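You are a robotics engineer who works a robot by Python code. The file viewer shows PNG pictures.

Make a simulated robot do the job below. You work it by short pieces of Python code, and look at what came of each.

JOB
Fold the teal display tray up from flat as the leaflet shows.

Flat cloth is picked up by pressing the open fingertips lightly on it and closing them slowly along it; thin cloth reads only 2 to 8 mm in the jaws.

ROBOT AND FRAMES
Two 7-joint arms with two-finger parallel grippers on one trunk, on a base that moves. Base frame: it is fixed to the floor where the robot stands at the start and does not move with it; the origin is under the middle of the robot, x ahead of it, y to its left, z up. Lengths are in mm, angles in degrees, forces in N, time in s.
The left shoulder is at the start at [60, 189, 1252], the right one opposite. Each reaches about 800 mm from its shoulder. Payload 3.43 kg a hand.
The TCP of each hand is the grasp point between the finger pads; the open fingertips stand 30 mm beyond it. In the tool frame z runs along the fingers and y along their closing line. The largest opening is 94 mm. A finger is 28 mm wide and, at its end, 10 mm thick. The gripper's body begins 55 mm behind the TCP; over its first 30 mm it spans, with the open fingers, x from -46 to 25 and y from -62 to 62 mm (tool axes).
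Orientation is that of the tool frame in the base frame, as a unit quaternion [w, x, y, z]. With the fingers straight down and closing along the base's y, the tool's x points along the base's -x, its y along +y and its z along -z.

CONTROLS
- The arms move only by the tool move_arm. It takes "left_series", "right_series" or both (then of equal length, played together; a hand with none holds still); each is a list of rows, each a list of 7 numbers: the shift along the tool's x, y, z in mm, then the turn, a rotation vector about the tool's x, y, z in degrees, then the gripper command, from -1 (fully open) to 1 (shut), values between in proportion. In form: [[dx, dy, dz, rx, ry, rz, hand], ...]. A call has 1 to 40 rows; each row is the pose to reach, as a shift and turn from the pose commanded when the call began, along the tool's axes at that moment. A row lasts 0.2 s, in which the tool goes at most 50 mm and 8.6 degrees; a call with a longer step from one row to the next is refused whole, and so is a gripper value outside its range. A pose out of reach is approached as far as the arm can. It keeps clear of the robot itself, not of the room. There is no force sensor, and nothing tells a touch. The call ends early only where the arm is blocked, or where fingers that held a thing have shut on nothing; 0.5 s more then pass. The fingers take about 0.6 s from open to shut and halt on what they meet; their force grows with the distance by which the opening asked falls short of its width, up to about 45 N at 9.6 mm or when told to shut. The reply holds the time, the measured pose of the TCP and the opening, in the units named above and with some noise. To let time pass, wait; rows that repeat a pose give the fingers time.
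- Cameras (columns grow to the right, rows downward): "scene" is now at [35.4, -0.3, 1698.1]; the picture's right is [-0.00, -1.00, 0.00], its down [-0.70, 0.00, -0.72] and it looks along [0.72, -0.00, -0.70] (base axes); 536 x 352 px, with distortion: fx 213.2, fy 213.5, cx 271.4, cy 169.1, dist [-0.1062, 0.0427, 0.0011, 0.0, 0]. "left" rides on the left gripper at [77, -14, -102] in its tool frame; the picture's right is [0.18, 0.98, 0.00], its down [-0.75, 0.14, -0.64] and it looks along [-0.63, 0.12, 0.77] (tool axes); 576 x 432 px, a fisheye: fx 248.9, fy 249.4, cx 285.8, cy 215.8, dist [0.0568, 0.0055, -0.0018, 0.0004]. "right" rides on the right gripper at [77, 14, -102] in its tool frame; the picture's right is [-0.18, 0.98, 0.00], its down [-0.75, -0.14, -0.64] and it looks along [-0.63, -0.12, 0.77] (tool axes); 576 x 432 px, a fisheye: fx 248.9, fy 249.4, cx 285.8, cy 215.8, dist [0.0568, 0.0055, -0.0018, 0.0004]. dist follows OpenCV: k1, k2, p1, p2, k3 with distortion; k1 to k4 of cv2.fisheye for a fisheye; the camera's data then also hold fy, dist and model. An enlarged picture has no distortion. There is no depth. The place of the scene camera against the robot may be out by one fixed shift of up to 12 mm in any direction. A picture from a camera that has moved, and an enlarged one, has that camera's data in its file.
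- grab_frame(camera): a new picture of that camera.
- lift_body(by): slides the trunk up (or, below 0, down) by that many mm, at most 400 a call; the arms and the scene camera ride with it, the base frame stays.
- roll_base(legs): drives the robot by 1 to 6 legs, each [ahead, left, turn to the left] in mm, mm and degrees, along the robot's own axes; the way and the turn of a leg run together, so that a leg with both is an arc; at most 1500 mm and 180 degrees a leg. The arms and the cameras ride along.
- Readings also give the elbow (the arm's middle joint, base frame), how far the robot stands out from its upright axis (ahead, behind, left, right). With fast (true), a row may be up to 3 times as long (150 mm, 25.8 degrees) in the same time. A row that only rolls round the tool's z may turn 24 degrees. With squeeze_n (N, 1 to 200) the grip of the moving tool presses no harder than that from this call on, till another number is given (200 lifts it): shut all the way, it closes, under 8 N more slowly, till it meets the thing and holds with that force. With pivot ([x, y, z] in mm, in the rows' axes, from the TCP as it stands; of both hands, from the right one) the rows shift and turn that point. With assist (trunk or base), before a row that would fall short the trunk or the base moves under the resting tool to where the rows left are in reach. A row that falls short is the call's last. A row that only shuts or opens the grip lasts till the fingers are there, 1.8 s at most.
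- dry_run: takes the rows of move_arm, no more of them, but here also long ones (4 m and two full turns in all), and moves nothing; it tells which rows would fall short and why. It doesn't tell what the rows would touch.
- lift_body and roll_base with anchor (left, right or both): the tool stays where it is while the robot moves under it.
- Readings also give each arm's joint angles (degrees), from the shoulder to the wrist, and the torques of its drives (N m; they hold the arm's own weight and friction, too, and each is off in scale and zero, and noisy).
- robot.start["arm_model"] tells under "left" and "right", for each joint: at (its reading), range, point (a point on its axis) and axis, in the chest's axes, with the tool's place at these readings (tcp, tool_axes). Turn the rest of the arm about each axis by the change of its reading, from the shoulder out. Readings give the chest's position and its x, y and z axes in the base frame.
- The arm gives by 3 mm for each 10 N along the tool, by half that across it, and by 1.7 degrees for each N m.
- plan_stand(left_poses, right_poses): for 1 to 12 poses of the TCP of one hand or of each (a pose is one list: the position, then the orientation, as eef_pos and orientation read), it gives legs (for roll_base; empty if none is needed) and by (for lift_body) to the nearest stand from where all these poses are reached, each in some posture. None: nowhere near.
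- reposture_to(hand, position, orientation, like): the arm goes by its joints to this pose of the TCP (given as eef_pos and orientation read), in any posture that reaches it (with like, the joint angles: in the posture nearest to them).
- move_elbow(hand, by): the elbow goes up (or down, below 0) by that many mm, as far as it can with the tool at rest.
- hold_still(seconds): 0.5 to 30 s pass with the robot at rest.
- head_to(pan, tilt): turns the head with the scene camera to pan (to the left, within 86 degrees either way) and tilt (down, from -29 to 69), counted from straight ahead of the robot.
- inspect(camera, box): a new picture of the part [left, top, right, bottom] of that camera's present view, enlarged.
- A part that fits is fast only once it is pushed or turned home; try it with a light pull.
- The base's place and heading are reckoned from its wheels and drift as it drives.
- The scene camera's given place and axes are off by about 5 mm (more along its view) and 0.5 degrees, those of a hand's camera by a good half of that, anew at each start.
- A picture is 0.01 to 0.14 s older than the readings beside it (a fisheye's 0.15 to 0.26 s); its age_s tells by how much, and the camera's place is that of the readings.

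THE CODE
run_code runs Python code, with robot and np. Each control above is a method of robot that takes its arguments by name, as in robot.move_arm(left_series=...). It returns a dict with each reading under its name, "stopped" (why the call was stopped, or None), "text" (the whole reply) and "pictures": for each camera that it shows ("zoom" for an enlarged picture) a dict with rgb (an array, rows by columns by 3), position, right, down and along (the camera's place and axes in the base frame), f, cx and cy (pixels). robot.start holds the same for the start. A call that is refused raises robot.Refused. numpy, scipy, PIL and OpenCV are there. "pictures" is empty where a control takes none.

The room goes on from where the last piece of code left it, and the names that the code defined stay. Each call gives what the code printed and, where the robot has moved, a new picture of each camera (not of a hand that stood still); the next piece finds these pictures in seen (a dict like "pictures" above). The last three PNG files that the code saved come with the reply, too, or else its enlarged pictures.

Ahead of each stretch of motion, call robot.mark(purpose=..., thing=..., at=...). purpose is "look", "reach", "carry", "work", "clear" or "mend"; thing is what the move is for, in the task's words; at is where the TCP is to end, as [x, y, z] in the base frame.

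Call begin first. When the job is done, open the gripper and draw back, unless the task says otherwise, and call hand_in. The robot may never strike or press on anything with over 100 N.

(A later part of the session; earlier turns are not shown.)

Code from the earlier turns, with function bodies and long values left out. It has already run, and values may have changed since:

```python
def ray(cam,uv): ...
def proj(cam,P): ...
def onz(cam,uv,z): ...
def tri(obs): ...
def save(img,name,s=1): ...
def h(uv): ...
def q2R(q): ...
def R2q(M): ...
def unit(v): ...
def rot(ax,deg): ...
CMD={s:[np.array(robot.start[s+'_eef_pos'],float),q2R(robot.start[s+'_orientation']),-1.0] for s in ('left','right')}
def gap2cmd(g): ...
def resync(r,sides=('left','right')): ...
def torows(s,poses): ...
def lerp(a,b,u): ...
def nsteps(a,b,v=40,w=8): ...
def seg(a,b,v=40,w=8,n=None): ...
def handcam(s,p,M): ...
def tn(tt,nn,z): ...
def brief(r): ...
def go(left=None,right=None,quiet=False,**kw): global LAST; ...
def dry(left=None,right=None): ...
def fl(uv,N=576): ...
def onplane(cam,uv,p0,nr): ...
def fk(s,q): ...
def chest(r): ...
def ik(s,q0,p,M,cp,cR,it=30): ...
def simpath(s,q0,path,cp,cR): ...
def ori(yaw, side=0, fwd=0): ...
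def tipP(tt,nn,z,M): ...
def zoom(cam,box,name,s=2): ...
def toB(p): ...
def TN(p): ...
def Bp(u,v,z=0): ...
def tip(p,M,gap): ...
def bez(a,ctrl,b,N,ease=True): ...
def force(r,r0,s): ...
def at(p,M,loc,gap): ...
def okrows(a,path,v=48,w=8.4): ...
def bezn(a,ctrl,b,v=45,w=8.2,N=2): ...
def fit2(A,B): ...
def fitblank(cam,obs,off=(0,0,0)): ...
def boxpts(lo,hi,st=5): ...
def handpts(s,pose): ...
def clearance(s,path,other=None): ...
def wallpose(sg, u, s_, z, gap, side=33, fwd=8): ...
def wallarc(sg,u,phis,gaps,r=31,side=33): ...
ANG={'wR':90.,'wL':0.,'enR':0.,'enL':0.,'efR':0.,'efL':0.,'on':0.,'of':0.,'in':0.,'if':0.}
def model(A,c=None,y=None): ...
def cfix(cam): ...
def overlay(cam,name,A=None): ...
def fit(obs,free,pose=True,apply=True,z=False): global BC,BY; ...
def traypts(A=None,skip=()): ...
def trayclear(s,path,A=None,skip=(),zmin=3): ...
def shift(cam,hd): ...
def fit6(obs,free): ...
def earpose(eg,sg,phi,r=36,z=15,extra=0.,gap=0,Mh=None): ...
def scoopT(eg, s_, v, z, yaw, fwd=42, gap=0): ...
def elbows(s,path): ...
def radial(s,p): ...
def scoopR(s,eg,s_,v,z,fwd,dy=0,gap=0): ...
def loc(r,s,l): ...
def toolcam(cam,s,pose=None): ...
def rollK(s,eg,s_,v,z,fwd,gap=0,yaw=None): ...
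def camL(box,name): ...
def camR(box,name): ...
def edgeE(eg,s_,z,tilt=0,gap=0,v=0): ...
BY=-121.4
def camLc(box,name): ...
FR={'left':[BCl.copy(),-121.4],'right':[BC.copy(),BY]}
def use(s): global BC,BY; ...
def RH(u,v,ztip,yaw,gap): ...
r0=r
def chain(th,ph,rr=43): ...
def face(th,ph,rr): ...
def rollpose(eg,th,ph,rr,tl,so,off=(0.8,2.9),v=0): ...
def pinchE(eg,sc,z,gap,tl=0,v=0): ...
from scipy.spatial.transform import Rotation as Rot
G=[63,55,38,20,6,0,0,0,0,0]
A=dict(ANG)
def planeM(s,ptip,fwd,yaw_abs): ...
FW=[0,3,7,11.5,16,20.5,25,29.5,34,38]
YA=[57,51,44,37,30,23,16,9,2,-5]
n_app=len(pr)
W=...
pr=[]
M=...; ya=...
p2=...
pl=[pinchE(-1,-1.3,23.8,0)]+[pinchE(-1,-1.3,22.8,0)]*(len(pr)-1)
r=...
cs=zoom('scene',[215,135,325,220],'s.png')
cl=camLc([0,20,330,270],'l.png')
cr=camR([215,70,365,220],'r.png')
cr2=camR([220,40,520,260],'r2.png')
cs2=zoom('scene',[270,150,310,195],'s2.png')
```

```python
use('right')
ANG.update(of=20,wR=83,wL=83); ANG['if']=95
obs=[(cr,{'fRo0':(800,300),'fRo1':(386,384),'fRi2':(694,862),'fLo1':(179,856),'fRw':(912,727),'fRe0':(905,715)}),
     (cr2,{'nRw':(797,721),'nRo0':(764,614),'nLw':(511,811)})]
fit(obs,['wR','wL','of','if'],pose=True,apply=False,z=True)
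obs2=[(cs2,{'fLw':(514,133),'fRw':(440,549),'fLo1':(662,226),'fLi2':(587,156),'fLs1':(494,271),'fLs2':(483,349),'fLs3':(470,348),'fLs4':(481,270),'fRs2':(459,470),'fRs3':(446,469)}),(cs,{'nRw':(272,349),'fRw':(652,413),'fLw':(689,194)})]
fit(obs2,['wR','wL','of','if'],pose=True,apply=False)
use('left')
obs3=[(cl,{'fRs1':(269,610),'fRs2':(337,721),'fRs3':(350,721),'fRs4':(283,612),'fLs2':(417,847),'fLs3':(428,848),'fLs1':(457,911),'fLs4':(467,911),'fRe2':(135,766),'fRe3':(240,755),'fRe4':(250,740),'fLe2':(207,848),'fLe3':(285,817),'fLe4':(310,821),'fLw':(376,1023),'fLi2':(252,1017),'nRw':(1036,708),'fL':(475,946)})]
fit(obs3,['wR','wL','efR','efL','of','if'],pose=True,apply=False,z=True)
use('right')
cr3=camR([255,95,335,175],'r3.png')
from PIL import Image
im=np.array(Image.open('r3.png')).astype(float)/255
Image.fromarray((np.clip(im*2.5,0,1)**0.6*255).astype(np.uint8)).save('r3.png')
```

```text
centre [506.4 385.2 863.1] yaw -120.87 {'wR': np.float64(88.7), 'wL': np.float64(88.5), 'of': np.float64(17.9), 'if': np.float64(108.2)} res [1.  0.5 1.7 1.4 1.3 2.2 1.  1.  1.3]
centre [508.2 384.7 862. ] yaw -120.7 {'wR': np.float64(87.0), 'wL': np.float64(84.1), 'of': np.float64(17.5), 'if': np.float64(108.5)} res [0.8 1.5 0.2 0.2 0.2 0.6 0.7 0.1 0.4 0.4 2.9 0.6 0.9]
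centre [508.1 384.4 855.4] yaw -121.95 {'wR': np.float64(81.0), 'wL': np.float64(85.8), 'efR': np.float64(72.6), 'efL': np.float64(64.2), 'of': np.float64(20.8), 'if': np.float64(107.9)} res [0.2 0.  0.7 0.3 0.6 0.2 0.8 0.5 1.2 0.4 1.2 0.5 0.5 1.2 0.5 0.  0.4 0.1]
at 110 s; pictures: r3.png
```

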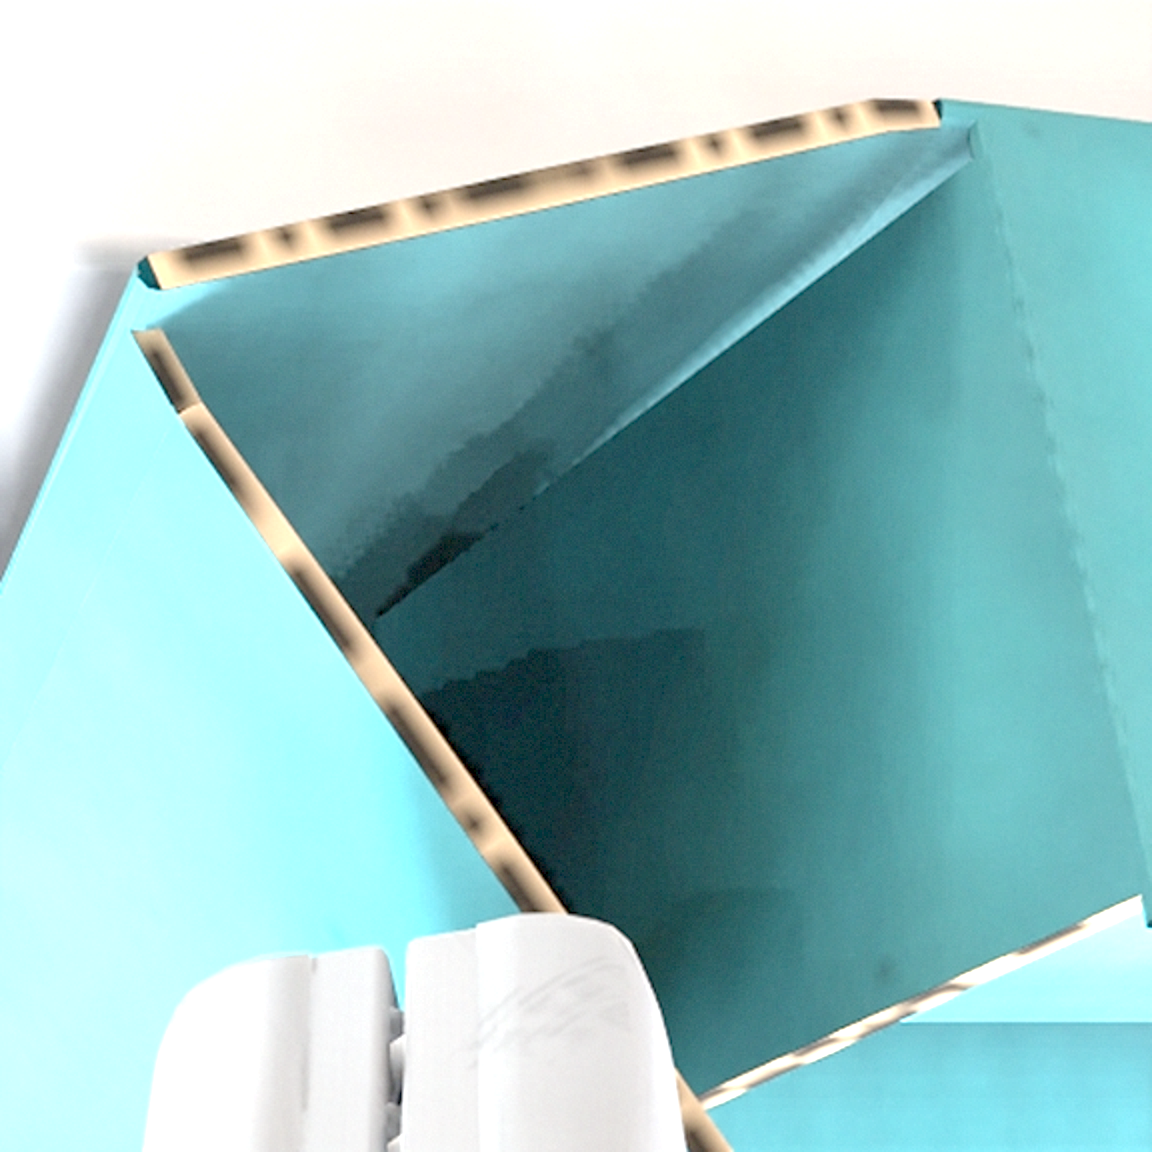

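```python
use('right')
BC=tn(506,385,862); BY=-121.2; FR['right']=[BC.copy(),BY]
x=CMD['right']; tc=toB(x[0]+30*x[1][:,2]); print('tip centre s,v,z',tc-[100.4,0,0])
M,ya=planeM('right',x[0]+30*x[1][:,2],42,None); print(ya)
YE=BY+90
K=[(41,-46,58,38,-14),(55,-45,58,31,-17),(67,-39,55,24,-20),(72,-27,53,17,-23),(72,-14,51,10,-26),(71,-4,49,4,-29),(69,0,48,0,YE)]
pr=[]
for s_,v,z,f,y in K:
    p=Bp(100.4+s_,v,z); M,ya=planeM('right',p,f,y); pr.append([p-30*M[:,2],M,gap2cmd(0)])
print(okrows(CMD['right'],pr)); print(dry(right=pr)); print(clearance('right',pr)[:,1])
```

```text
tip centre s,v,z [ 30.5 -50.   54.6]
-2.9925587346201503
False
every row is in reach
right min clear hand/leaf/table/wall [166.6  48.6  50.4 348.2] [6 5 5 0] q_end [-10.5  50.1  14.4 102.    0.   13.5  19.4] ikerr 0.1
[112.5  97.8  82.   65.3  49.3  48.6  54.8]
at 110 s; pictures: scene
```

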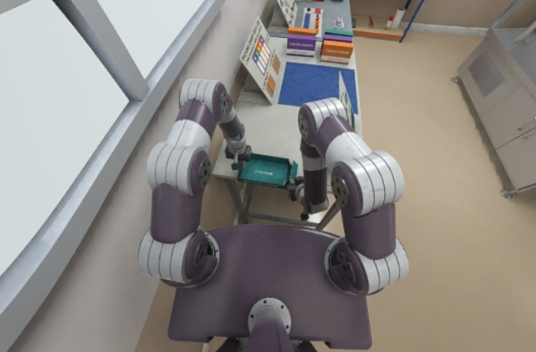

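```python
K=[(41,-49,58,38,-7),(55,-47,58,31,-11),(67,-40,55,24,-15),(72,-27,53,17,-19),(72,-14,51,10,-23),(71,-4,49,4,-27),(69,0,48,0,YE)]
pr=[]
for s_,v,z,f,y in K:
    p=Bp(100.4+s_,v,z); M,ya=planeM('right',p,f,y); pr.append([p-30*M[:,2],M,gap2cmd(0)])
assert okrows(CMD['right'],pr)
print(dry(right=pr)); clearance('right',pr)
robot.mark(purpose="reach",thing="the middle of the right end flap, from outside",at=[float(x) for x in pr[-1][0]])
r=go(right=pr); r1=r
print(force(r,r0,'left'))
cr=camR([230,30,460,260],'r.png')
cs=zoom('scene',[225,135,325,215],'s.png')
use('left'); cl=camLc([0,40,200,260],'l.png'); use('right')
```

```text
every row is in reach
right min clear hand/leaf/table/wall [166.6  48.7  50.4 347.4] [6 5 5 0] q_end [-10.6  50.2  14.1 102.2   0.   13.5  19.4] ikerr 0.0
t=111.7 stopped=None
 left: [681.7 165.  915.6] err=[-0.7 -0.2  5. ] rerr=[0.3 0.3 0.3] gap=5.4 q=[-6.2, 55.0, 17.4, 88.4, -0.3, 19.4, -2.4] tq=[-0.57, -10.76, -5.94, -1.45, -0.14, 0.09, 0.02]
 right: [543.5 -63.3 938.8] err=[ 0.6  1.2 -1.2] rerr=[ 0.1 -0.   0.1] gap=0.1 q=[-10.8, 49.2, 15.3, 102.0, 0.3, 13.4, 19.4] tq=[-0.35, -15.31, -7.25, -2.05, -0.07, -0.03, -0.05]
[-0.5 -1.8  9. ]
at 112 s; pictures: scene, right, r.png, s.png, l.png
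```

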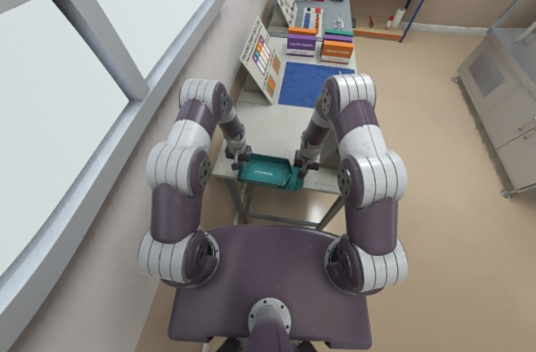

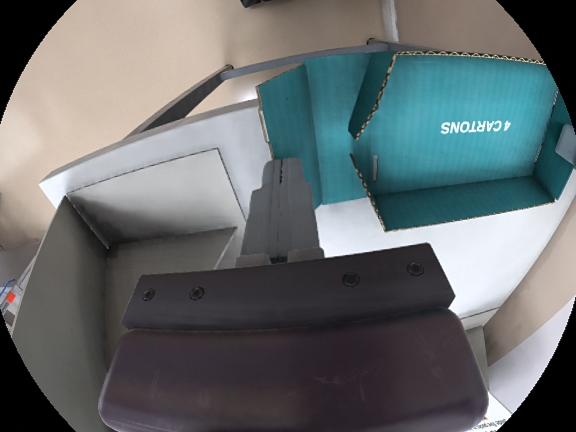

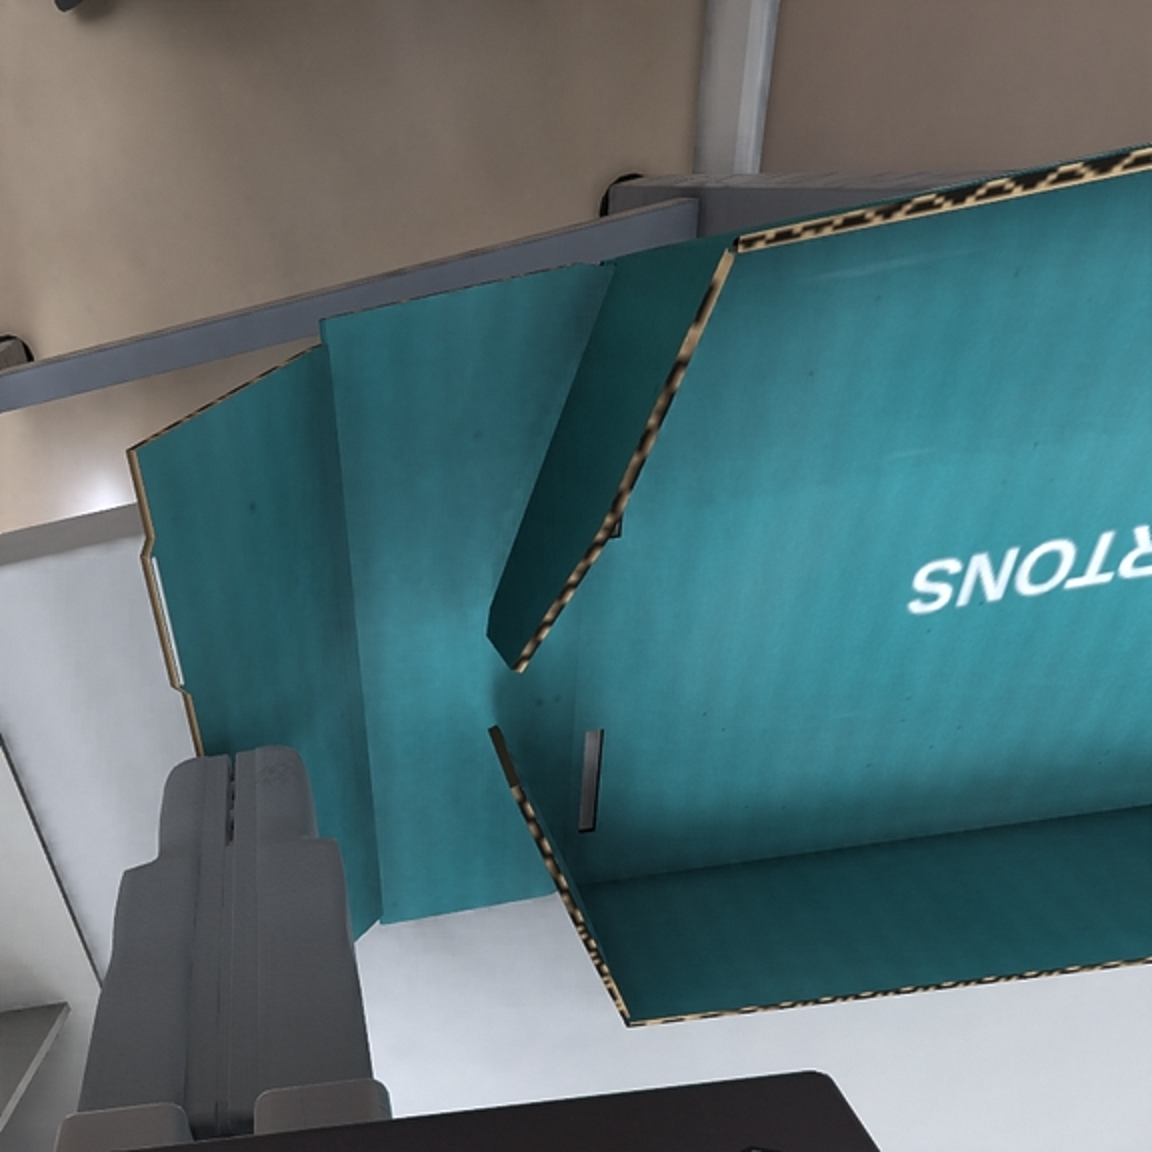

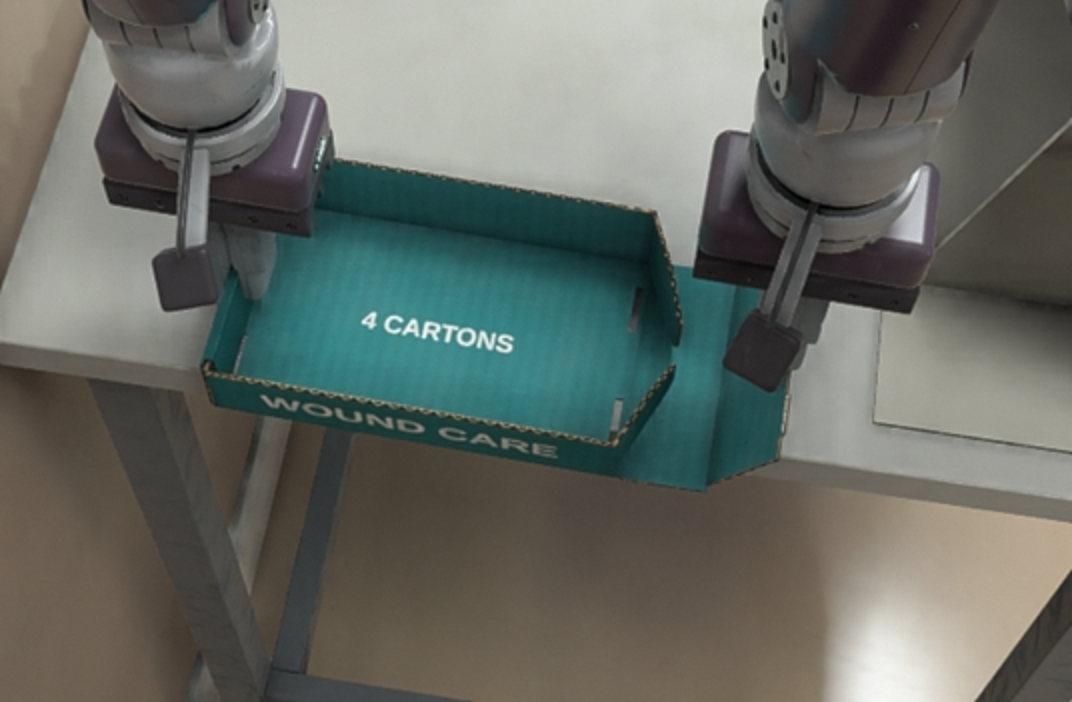

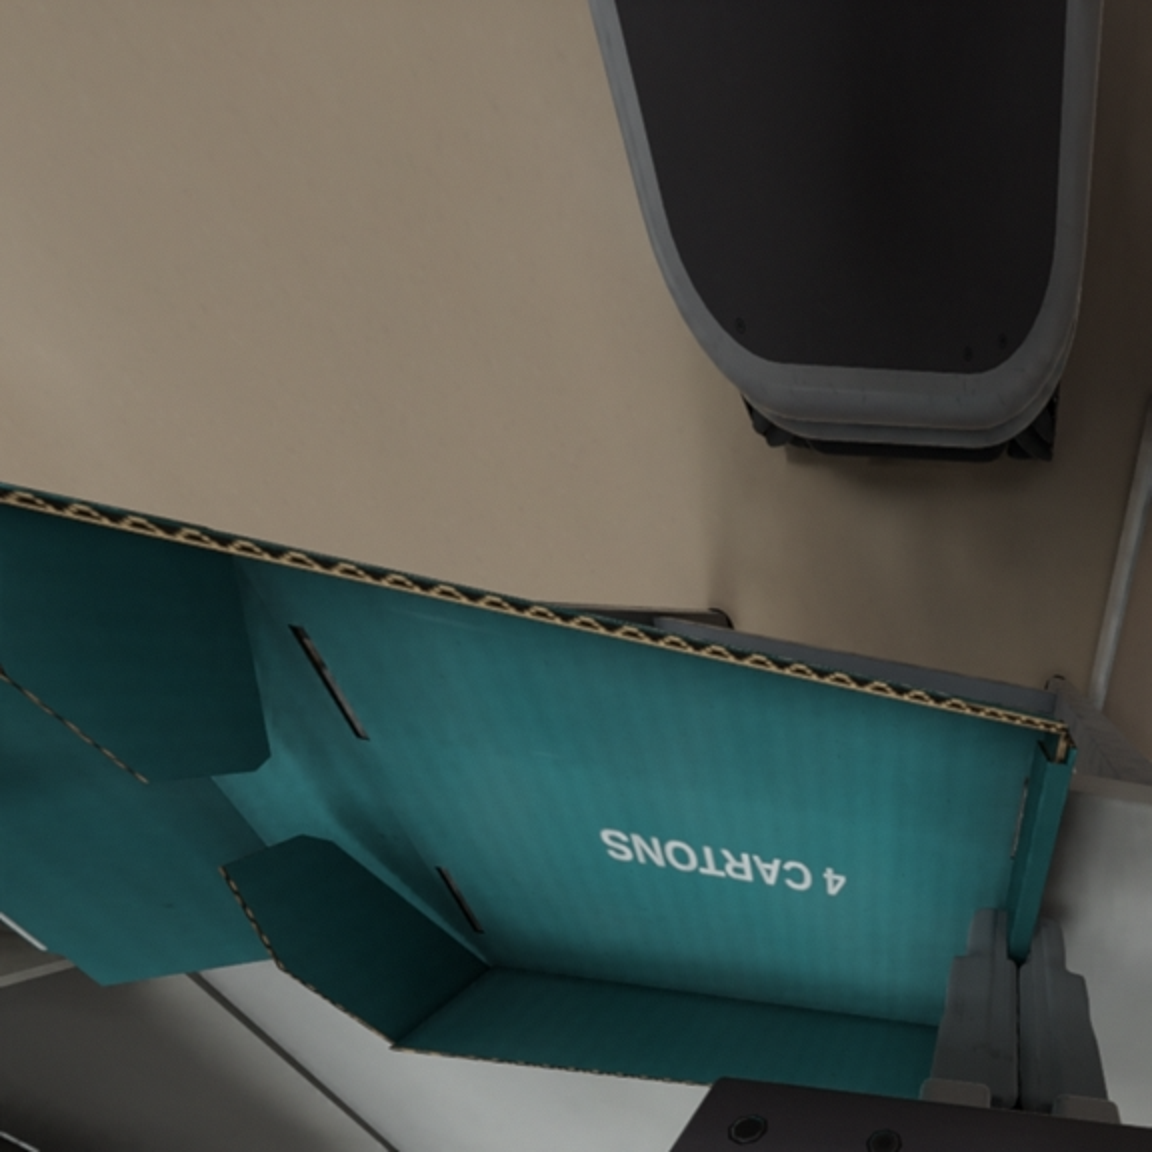

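```python
use('right')
ANG.update(of=1,wR=87,wL=87); ANG['if']=55
obs=[(cr,{'fRo0':(604,264),'fRo1':(322,320),'fLo1':(383,924),'fRi2':(131,450),'fRt0':(151,540),'fRt3':(187,692),'fRw':(738,247),'fLw':(628,1022),'fRe2':(521,671),'fLe2':(516,786),'fLe3':(495,728),'fLs1':(579,832),'fLs4':(596,831),'fLs2':(586,732),'fLs3':(603,729),'fRs3':(621,536)})]
fit(obs,['wR','wL','efR','efL','of','if'],pose=True,apply=False,z=True)
fit(obs,['wR','wL','efR','efL','of','if'],pose=True,apply=True)
pm=np.array(r['right_eef_pos']); q=r['right_orientation']; Mm=Rot.from_quat([q[1],q[2],q[3],q[0]]).as_matrix()
for px in [(232,753),(290,752),(175,765)]:
    P=onz(cr,np.array(px)/2,pm[2]-29); print('tool coords',Mm.T@(P-pm),'tray',toB(P)-[100.4,0,0])
print('tcp',toB(pm)-[100.4,0,0], 'cmd',toB(CMD['right'][0])-[100.4,0,0])
P=model(ANG)[0]
for k in ['fRo1','fRi2','fRe1','fRe2','fRe4','fLe1','fLe2','fLe4']: print(k,toB(P[k])-[100.4,0,0])
overlay(cr,'ro.png')
```

```text
centre [507.8 385.1 858.6] yaw -121.98 {'wR': np.float64(87.2), 'wL': np.float64(84.9), 'efR': np.float64(69.7), 'efL': np.float64(68.4), 'of': np.float64(4.6), 'if': np.float64(48.0)} res [0.3 0.6 0.4 0.3 0.7 0.3 1.4 0.3 1.3 0.2 0.3 0.7 0.4 0.2 0.5 0.2]
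centre [506.1 384.3 862. ] yaw -121.77 {'wR': np.float64(88.3), 'wL': np.float64(85.9), 'efR': np.float64(69.9), 'efL': np.float64(68.5), 'of': np.float64(3.2), 'if': np.float64(51.9)} res [1.3 0.9 1.  0.7 1.  0.1 1.1 1.2 0.9 0.4 0.5 1.6 1.2 0.7 0.9 0.2]
tool coords [14.5  0.3 29. ] tray [ 66.9 -13.1  47.8]
tool coords [13.   9.1 29. ] tray [ 58.  -11.7  47.8]
tool coords [14.2 -8.9 29. ] tray [ 76.1 -12.7  47.8]
tcp [67.   1.4 76.8] cmd [68.3  1.5 78. ]
fRo1 [ 44.7 -61.7   1.7]
fRi2 [ 72.9 -55.8  39. ]
fRe1 [  9.3 -33.4  39.5]
fRe2 [17.7 -9.9 26.5]
fRe4 [ 16.4 -12.7   1.5]
fLe1 [10.  35.4 40.6]
fLe2 [19.  11.6 28.6]
fLe4 [17.6 13.3  3.6]
at 112 s; pictures: ro.png
```

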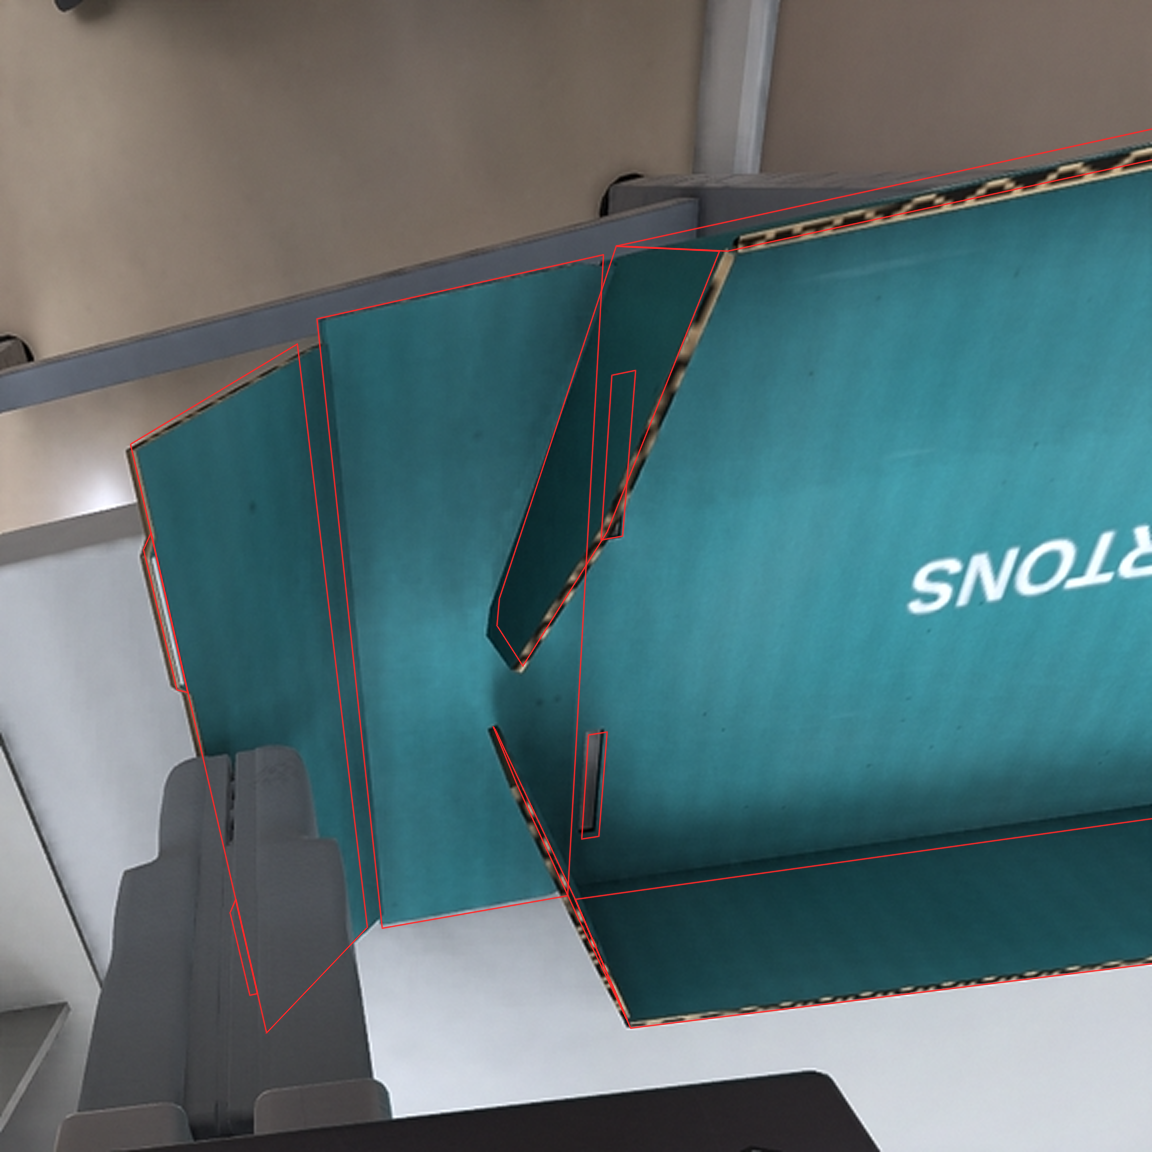

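```python
FR['right']=[BC.copy(),BY]
CMD['right'][0]=CMD['right'][0]+np.array([0.7,0.8,-1.4])
def chain2(th,ph,rr=43):
    a=np.radians(th); b=np.radians(ph); m=np.radians(th+min(0.88*(ph-th),95))
    k=np.array([44.8*np.cos(a),-0.8+44.8*np.sin(a)]); k2=k+4.1*np.array([np.cos(m),np.sin(m)])
    return k,k2,k2+rr*np.array([np.cos(b),np.sin(b)])
def backE(th,ph,rr):
    # pad-edge point E when the rounded back corner (radius 3, centre 7.3 in, 3 up) touches the face
    b=np.radians(ph); nrm=np.array([np.sin(b),-np.cos(b)])
    return chain2(th,ph,rr)[2]+3.8*nrm+np.array([7.3,-3+0.5])
def under(th,ph,z=39.5):
    k,k2,e=chain2(th,ph); b=np.radians(ph); p=k2-0.8*np.array([np.sin(b),-np.cos(b)])
    rr=(z-p[1])/np.sin(b); return round(p[0]+rr*np.cos(b),1),round(rr,1)
E=[(79,46),(87,39),(86,30)]
for st in [(4,66),(6,80)]:
    e=chain2(*st)[2]; E.append((e[0]+11.1,e[1]-10))
for st in [(8,96),(10,112),(12,127),(14,139),(19,146),(25,153),(33,162),(42,170),(50,176)]:
    print(st,backE(*st,35),under(*st)); E.append(tuple(backE(*st,35)))
print(np.round(E,1))
```

```text
(8, 96) [52.1 42.2] (np.float64(40.7), np.float64(30.2))
(10, 112) [41.1 42.4] (np.float64(31.1), np.float64(31.0))
(12, 127) [31.9 40.2] (np.float64(21.2), np.float64(34.5))
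(14, 139) [25.5 37.2] (np.float64(11.5), np.float64(39.9))
(19, 146) [21.1 37.8] (np.float64(6.7), np.float64(40.5))
(25, 153) [16.4 38.5] (np.float64(1.8), np.float64(40.8))
(33, 162) [10.2 38.8] (np.float64(-6.5), np.float64(43.5))
(42, 170) [ 3.8 39.3] (np.float64(-17.0), np.float64(47.9))
(50, 176) [-1.9 39.6] (np.float64(-37.9), np.float64(63.5))
[[79.  46. ]
 [87.  39. ]
 [86.  30. ]
 [75.4 35.1]
 [64.4 40.1]
 [52.1 42.2]
 [41.1 42.4]
 [31.9 40.2]
 [25.5 37.2]
 [21.1 37.8]
 [16.4 38.5]
 [10.2 38.8]
 [ 3.8 39.3]
 [-1.9 39.6]]
at 112 s; pictures: none, as the robot has not moved
```

```python
Gp=[0,0,0,14,30,44,48,48,48,48,48]
pr=[edgeE(1,s_,z,0,g) for (s_,z),g in zip(E[:11],Gp)]
assert okrows(CMD['right'],pr)
print(dry(right=pr)); c=clearance('right',pr); assert c[:,1].min()>20
robot.mark(purpose="work",thing="push the right end flap in against the ears",at=[float(x) for x in pr[-1][0]])
r=go(right=pr)
print(force(r,r0,'left'),force(r,r1,'right'))
cr=camR([170,20,420,270],'r.png')
cs=zoom('scene',[225,135,325,215],'s.png')
use('left'); cl=camLc([0,40,200,260],'l.png'); use('right')
```

```text
every row is in reach
right min clear hand/leaf/table/wall [138.6  36.4  32.5 326.6] [10  1  2 10] q_end [-14.7  52.   14.7  98.9  -0.1  14.3  24.2] ikerr 0.2
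t=114.3 stopped=None
 left: [681.7 165.1 915.6] err=[-0.7 -0.1  5. ] rerr=[0.3 0.3 0.2] gap=5.4 q=[-6.2, 55.0, 17.4, 88.3, -0.4, 19.4, -2.3] tq=[-0.65, -11.55, -5.76, -1.13, 0.08, 0.08, -0.04]
 right: [555.8 -40.1 931.6] err=[-0.5 -0.2  1.1] rerr=[ 0.1 -0.4  0.2] gap=48.4 q=[-14.5, 51.0, 15.4, 99.4, 0.5, 13.7, 23.4] tq=[-1.04, -15.8, -7.21, -2.32, 0.03, -0.22, 0.01]
[0.7 0.1 8.8] [-1.  -1.7  0.5]
at 114 s; pictures: scene, right, r.png, s.png, l.png
```

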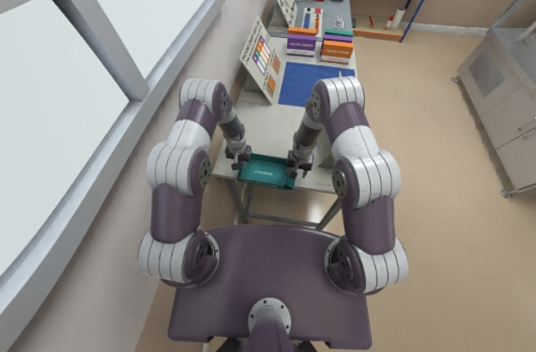

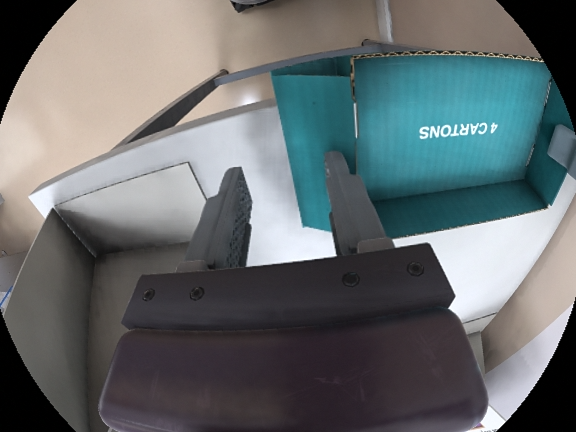

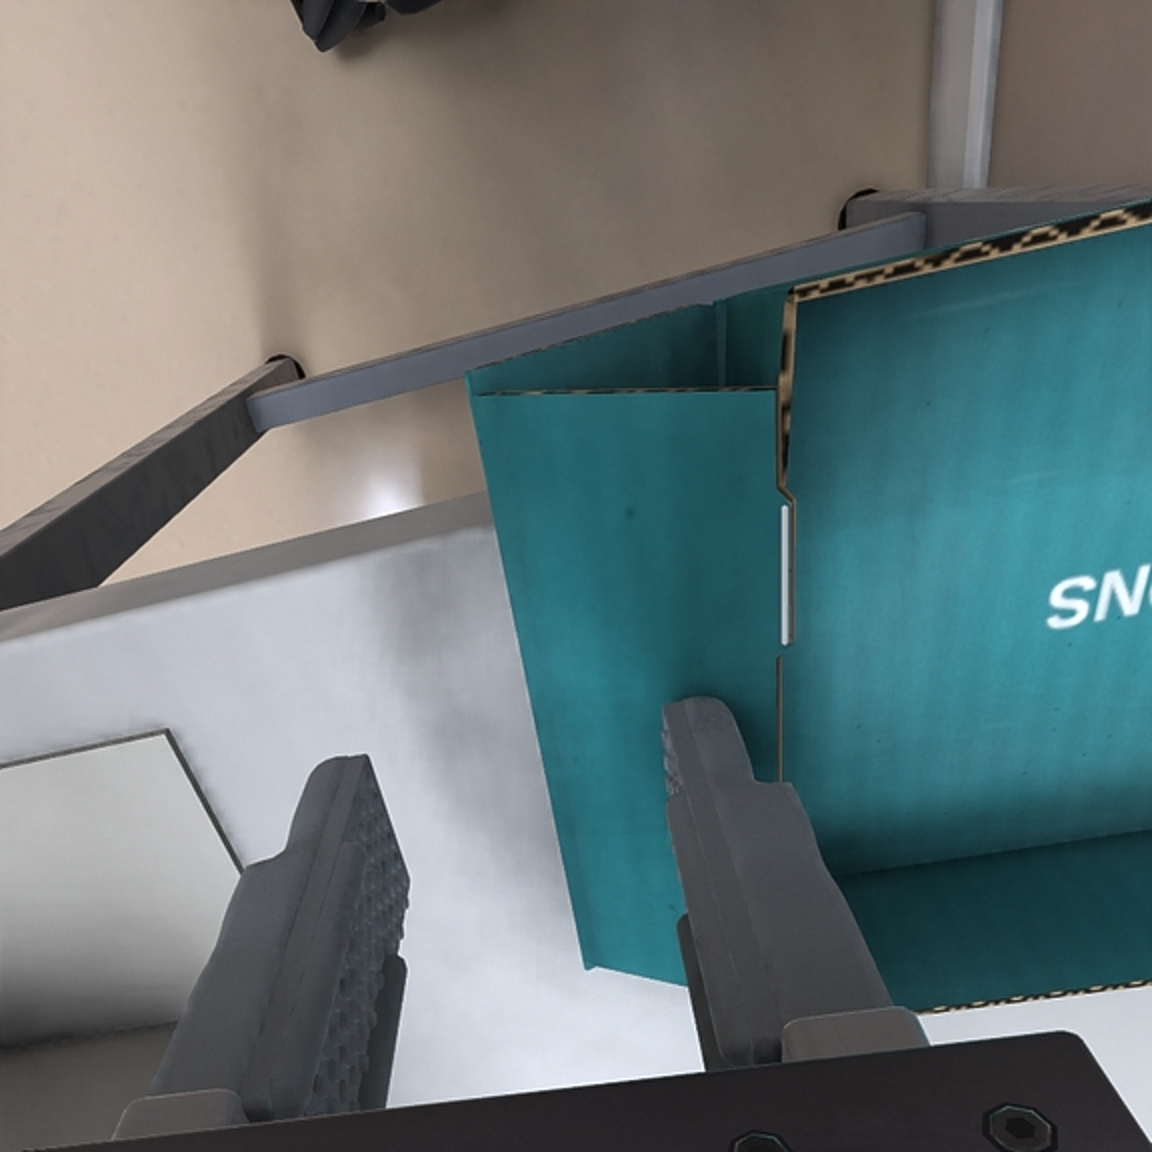

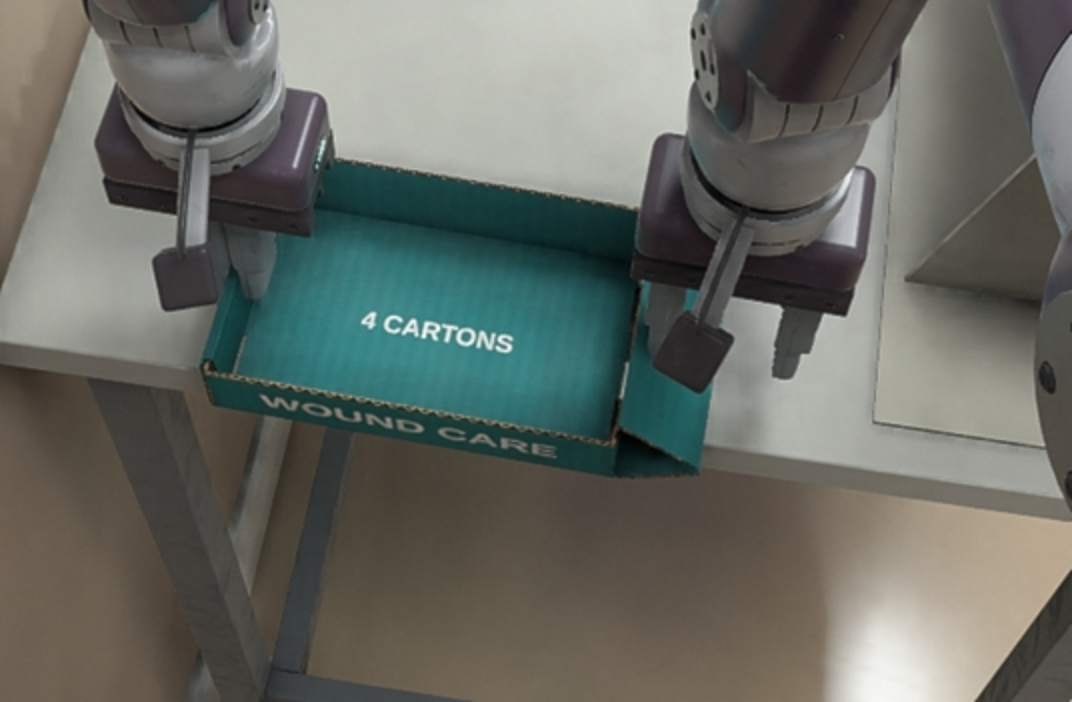

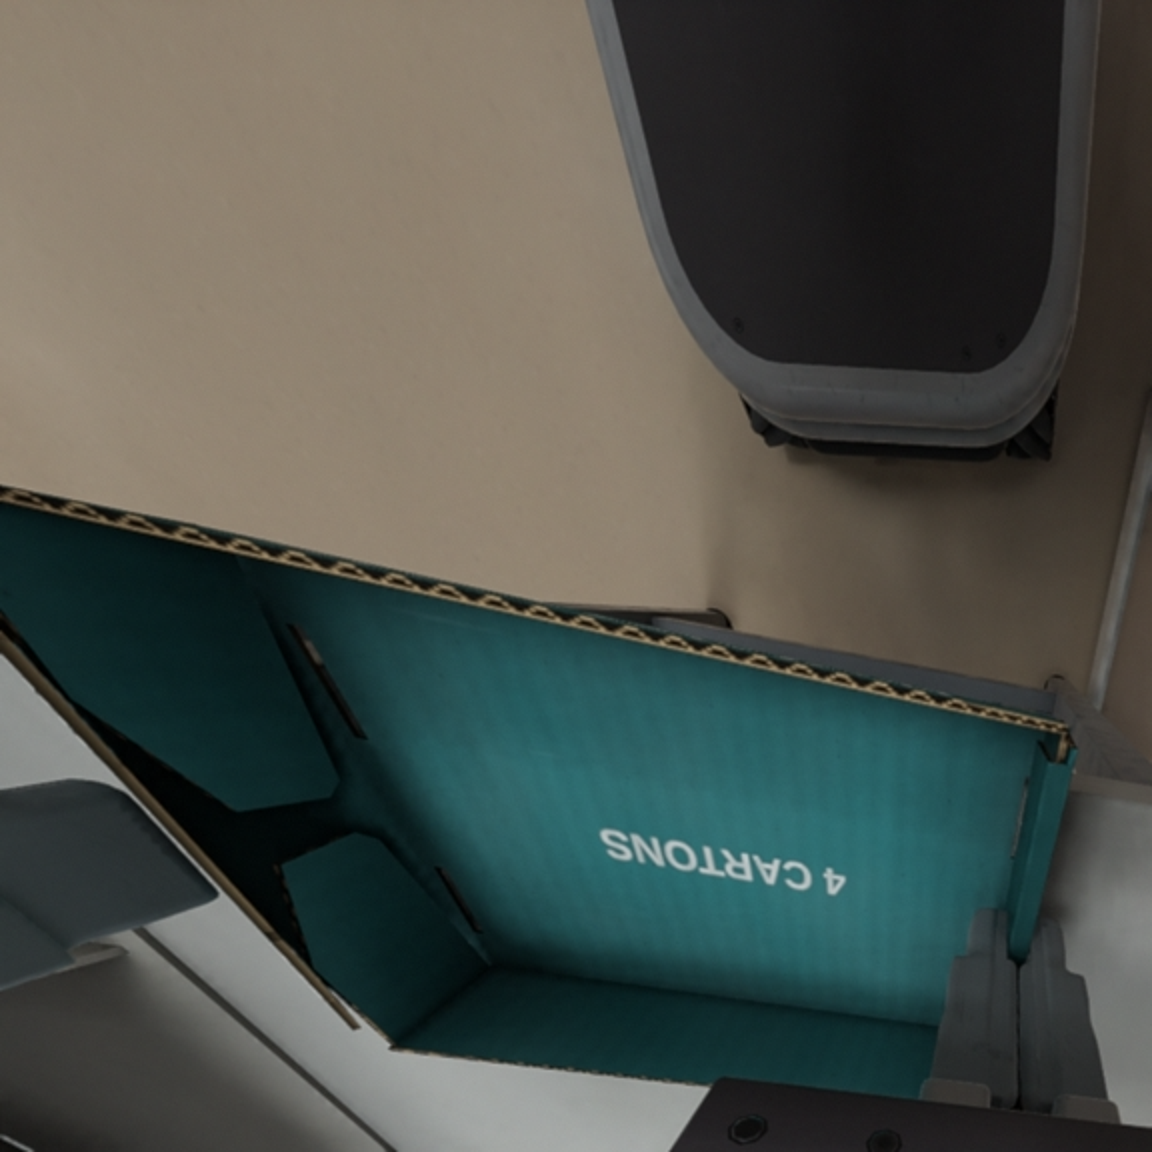

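```python
ANG.update(of=25,efR=85,efL=85); ANG['if']=128
obs=[(cr,{'fRo0':(712,304),'fRo1':(468,371),'fLo1':(587,968),'fRi2':(777,390),'fRt0':(779,486),'fRt3':(778,656),'fRw':(793,294)})]
fit(obs,['wR','of','if'],pose=False,apply=False)
fit(obs,['wR','of','if'],pose=True,apply=False)
use('left')
obs3=[(cl,{'fRs1':(289,624),'fRs2':(357,738),'fRs3':(369,739),'fRs4':(303,626),'fLs2':(435,866),'fLs3':(445,867),'fLs1':(475,932),'fLs4':(485,933),'fRe2':(237,810),'fRe3':(335,798),'fRe4':(339,779),'fLe2':(280,866),'fLe3':(355,831),'fLe4':(378,836),'fLw':(391,1047),'fLi2':(357,1027),'nRw':(1063,728),'fL':(492,967)})]
fit(obs3,['wR','wL','efR','efL','of','if'],pose=True,apply=False,z=True)
cl2=camLc([0,150,90,240],'l2.png')
use('right')
cr2=camR([310,45,390,125],'r2.png')
cs2=zoom('scene',[270,165,305,195],'s2.png')
```

```text
centre [506.1 384.3 862. ] yaw -121.77 {'wR': np.float64(85.7), 'of': np.float64(30.3), 'if': np.float64(127.9)} res [1.  1.3 3.6 0.5 0.7 0.6 2.2]
centre [506.3 386.3 862. ] yaw -122.04 {'wR': np.float64(86.1), 'of': np.float64(27.7), 'if': np.float64(127.0)} res [1.2 0.5 1.9 0.6 0.7 0.6 0.1]
centre [508.2 384.4 852.8] yaw -122.1 {'wR': np.float64(81.3), 'wL': np.float64(85.5), 'efR': np.float64(89.3), 'efL': np.float64(82.8), 'of': np.float64(28.3), 'if': np.float64(124.8)} res [0.5 0.3 0.6 0.7 0.4 0.3 0.7 0.3 1.3 0.9 0.8 0.4 0.5 0.9 0.8 0.  0.6 0.4]
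at 114 s; pictures: l2.png, r2.png, s2.png
```

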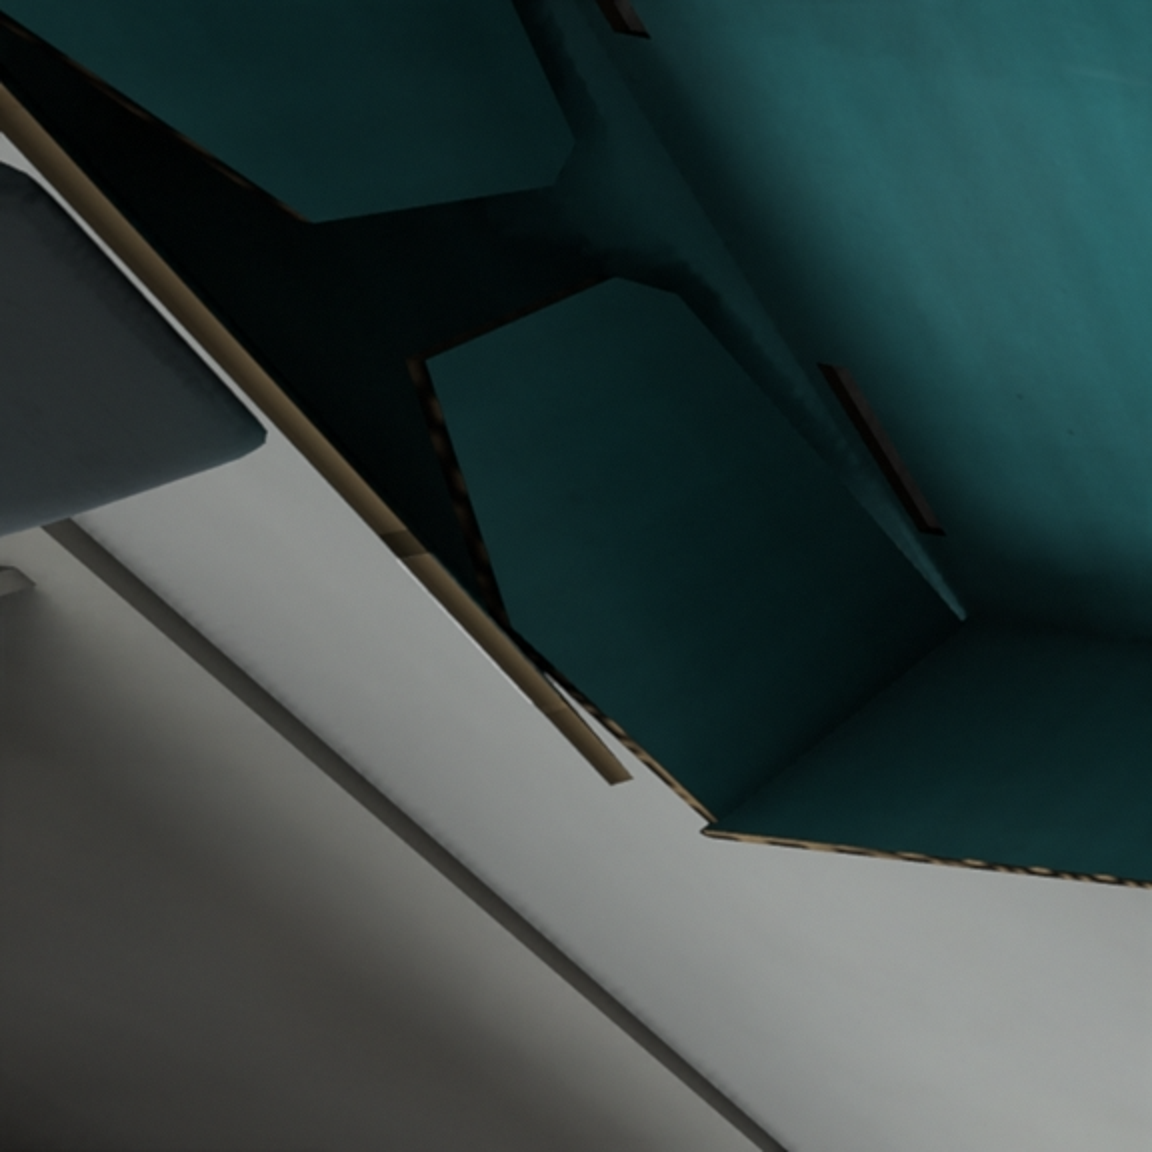

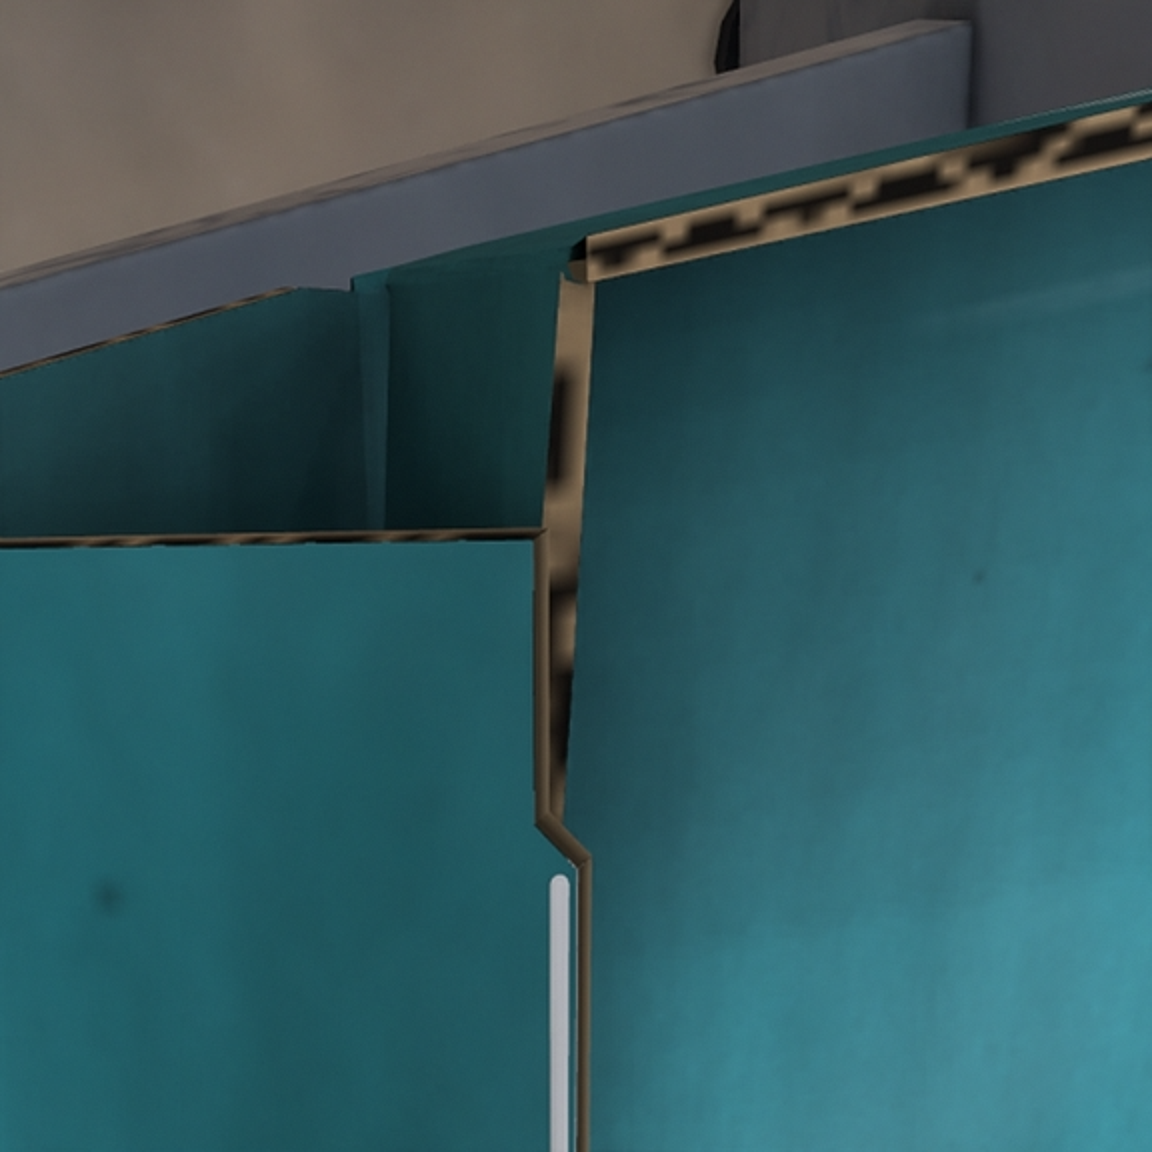

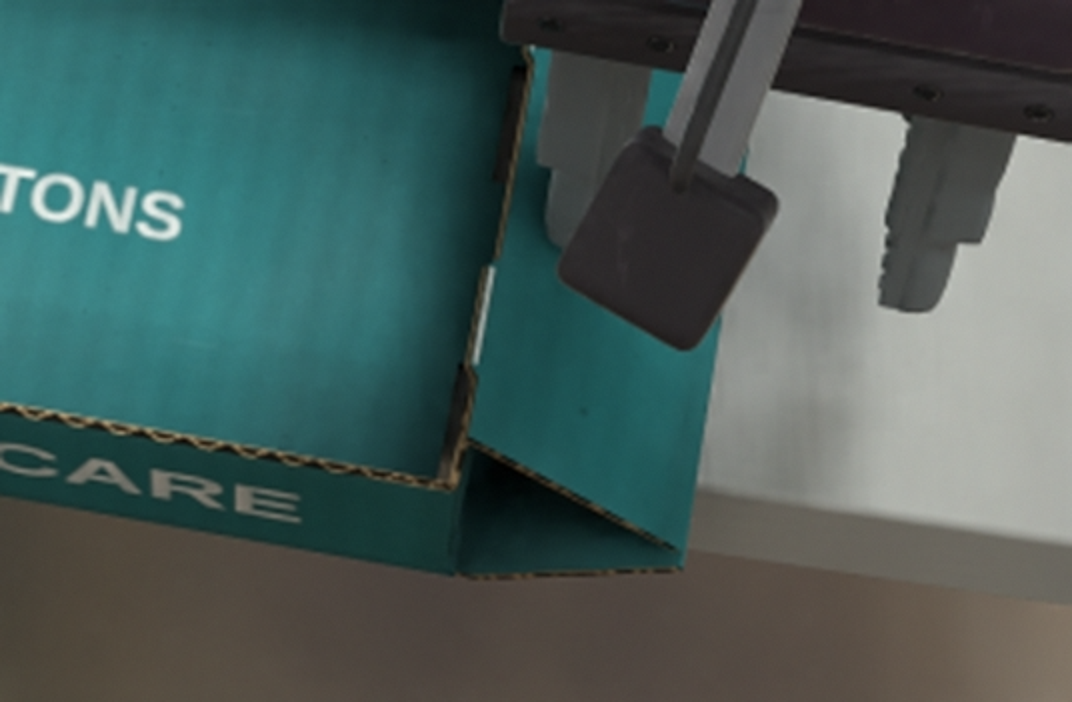

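```python
use('right')
OFF=np.array([0.0,-0.5])
def rollR(th,ph,rp,tl,back=None,gap=None):
    b=np.radians(ph); nrm=np.array([np.sin(b),-np.cos(b)]); d=np.radians(max(0,180-ph-tl))
    k,k2,c=chain2(th,ph,rp); c=c+nrm*(0.8+7.3*np.sin(d)-3*(1-np.cos(d)))
    t=np.radians(tl); ydir=np.array([np.cos(t),-np.sin(t)])
    if gap is None: gap=min(48,(k-c)@ydir+0.8+back)
    print((th,ph),'E',np.round(c,1),'gap',round(gap,1),'outer tip',np.round(c+gap*ydir,1),'knee',np.round(k,1),'under at -2:',round(k2[1]-0.8+(k2[0]+2)*np.tan(np.pi-b),1))
    return edgeE(1,c[0]+OFF[0],c[1]+OFF[1],tl,gap)
x=rollR(28,154,27.4,0,gap=48); print(toB(x[0]),toB(CMD['right'][0]))
BC=tn(506.3,385.6,862); BY=-121.9; FR['right']=[BC.copy(),BY]
x=rollR(28,154,27.4,0,gap=48); print(toB(x[0]),toB(CMD['right'][0]))
pr=[rollR(34,159,27.4,3,20),rollR(42,164,27.4,7,14),rollR(51,168,27.4,11,8),rollR(60,172,27.4,14,3)]
p2=[rollR(69,177,27.4,14,1),rollR(78,183,27,12,0.5),rollR(85,192,27,9,0.5),rollR(88,204,26.5,5,1),rollR(89,217,26,2,2)]
print(okrows(CMD['right'],pr+p2)); print(dry(right=pr+p2)); print(clearance('right',pr+p2)[:,1])
```

```text
(28, 154) E [14.3 39. ] gap 48 outer tip [62.3 39. ] knee [39.6 20.2] under at -2: 42.0
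[138.7  -0.   68.5] [140.8  -0.   68.5]
(28, 154) E [14.3 39. ] gap 48 outer tip [62.3 39. ] knee [39.6 20.2] under at -2: 42.0
[138.7  -0.   68.5] [142.    0.2  68.5]
(34, 159) E [10. 40.] gap 48 outer tip [58.  37.5] knee [37.1 24.3] under at -2: 40.7
(42, 164) E [ 4.5 41.4] gap 44.9 outer tip [49.  35.9] knee [33.3 29.2] under at -2: 40.4
(51, 168) E [-1.8 42.9] gap 40.0 outer tip [37.4 35.3] knee [28.2 34. ] under at -2: 41.2
(60, 172) E [-8.3 44.3] gap 35.2 outer tip [25.8 35.8] knee [22.4 38. ] under at -2: 41.8
(69, 177) E [-15.2  44.4] gap 32.9 outer tip [16.8 36.4] knee [16.1 41. ] under at -2: 42.1
(78, 183) E [-21.7  43.1] gap 31.7 outer tip [ 9.3 36.5] knee [ 9.3 43. ] under at -2: 42.5
(85, 192) E [-26.8  39.1] gap 30.9 outer tip [ 3.7 34.2] knee [ 3.9 43.8] under at -2: 42.7
(88, 204) E [-27.1  33.7] gap 29.4 outer tip [ 2.2 31.1] knee [ 1.6 44. ] under at -2: 43.2
(89, 217) E [-24.6  28.7] gap 27.6 outer tip [ 3.  27.7] knee [ 0.8 44. ] under at -2: 43.9
True
every row is in reach
right min clear hand/leaf/table/wall [ 89.8  55.9  29.4 277.9] [8 3 8 8] q_end [-20.4  57.7  10.   95.5   6.3  15.9  24. ] ikerr 0.2
[ 78.3  68.7  60.3  55.9  63.7  79.4  97.6 115.6 126.7]
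at 114 s; pictures: scene
```

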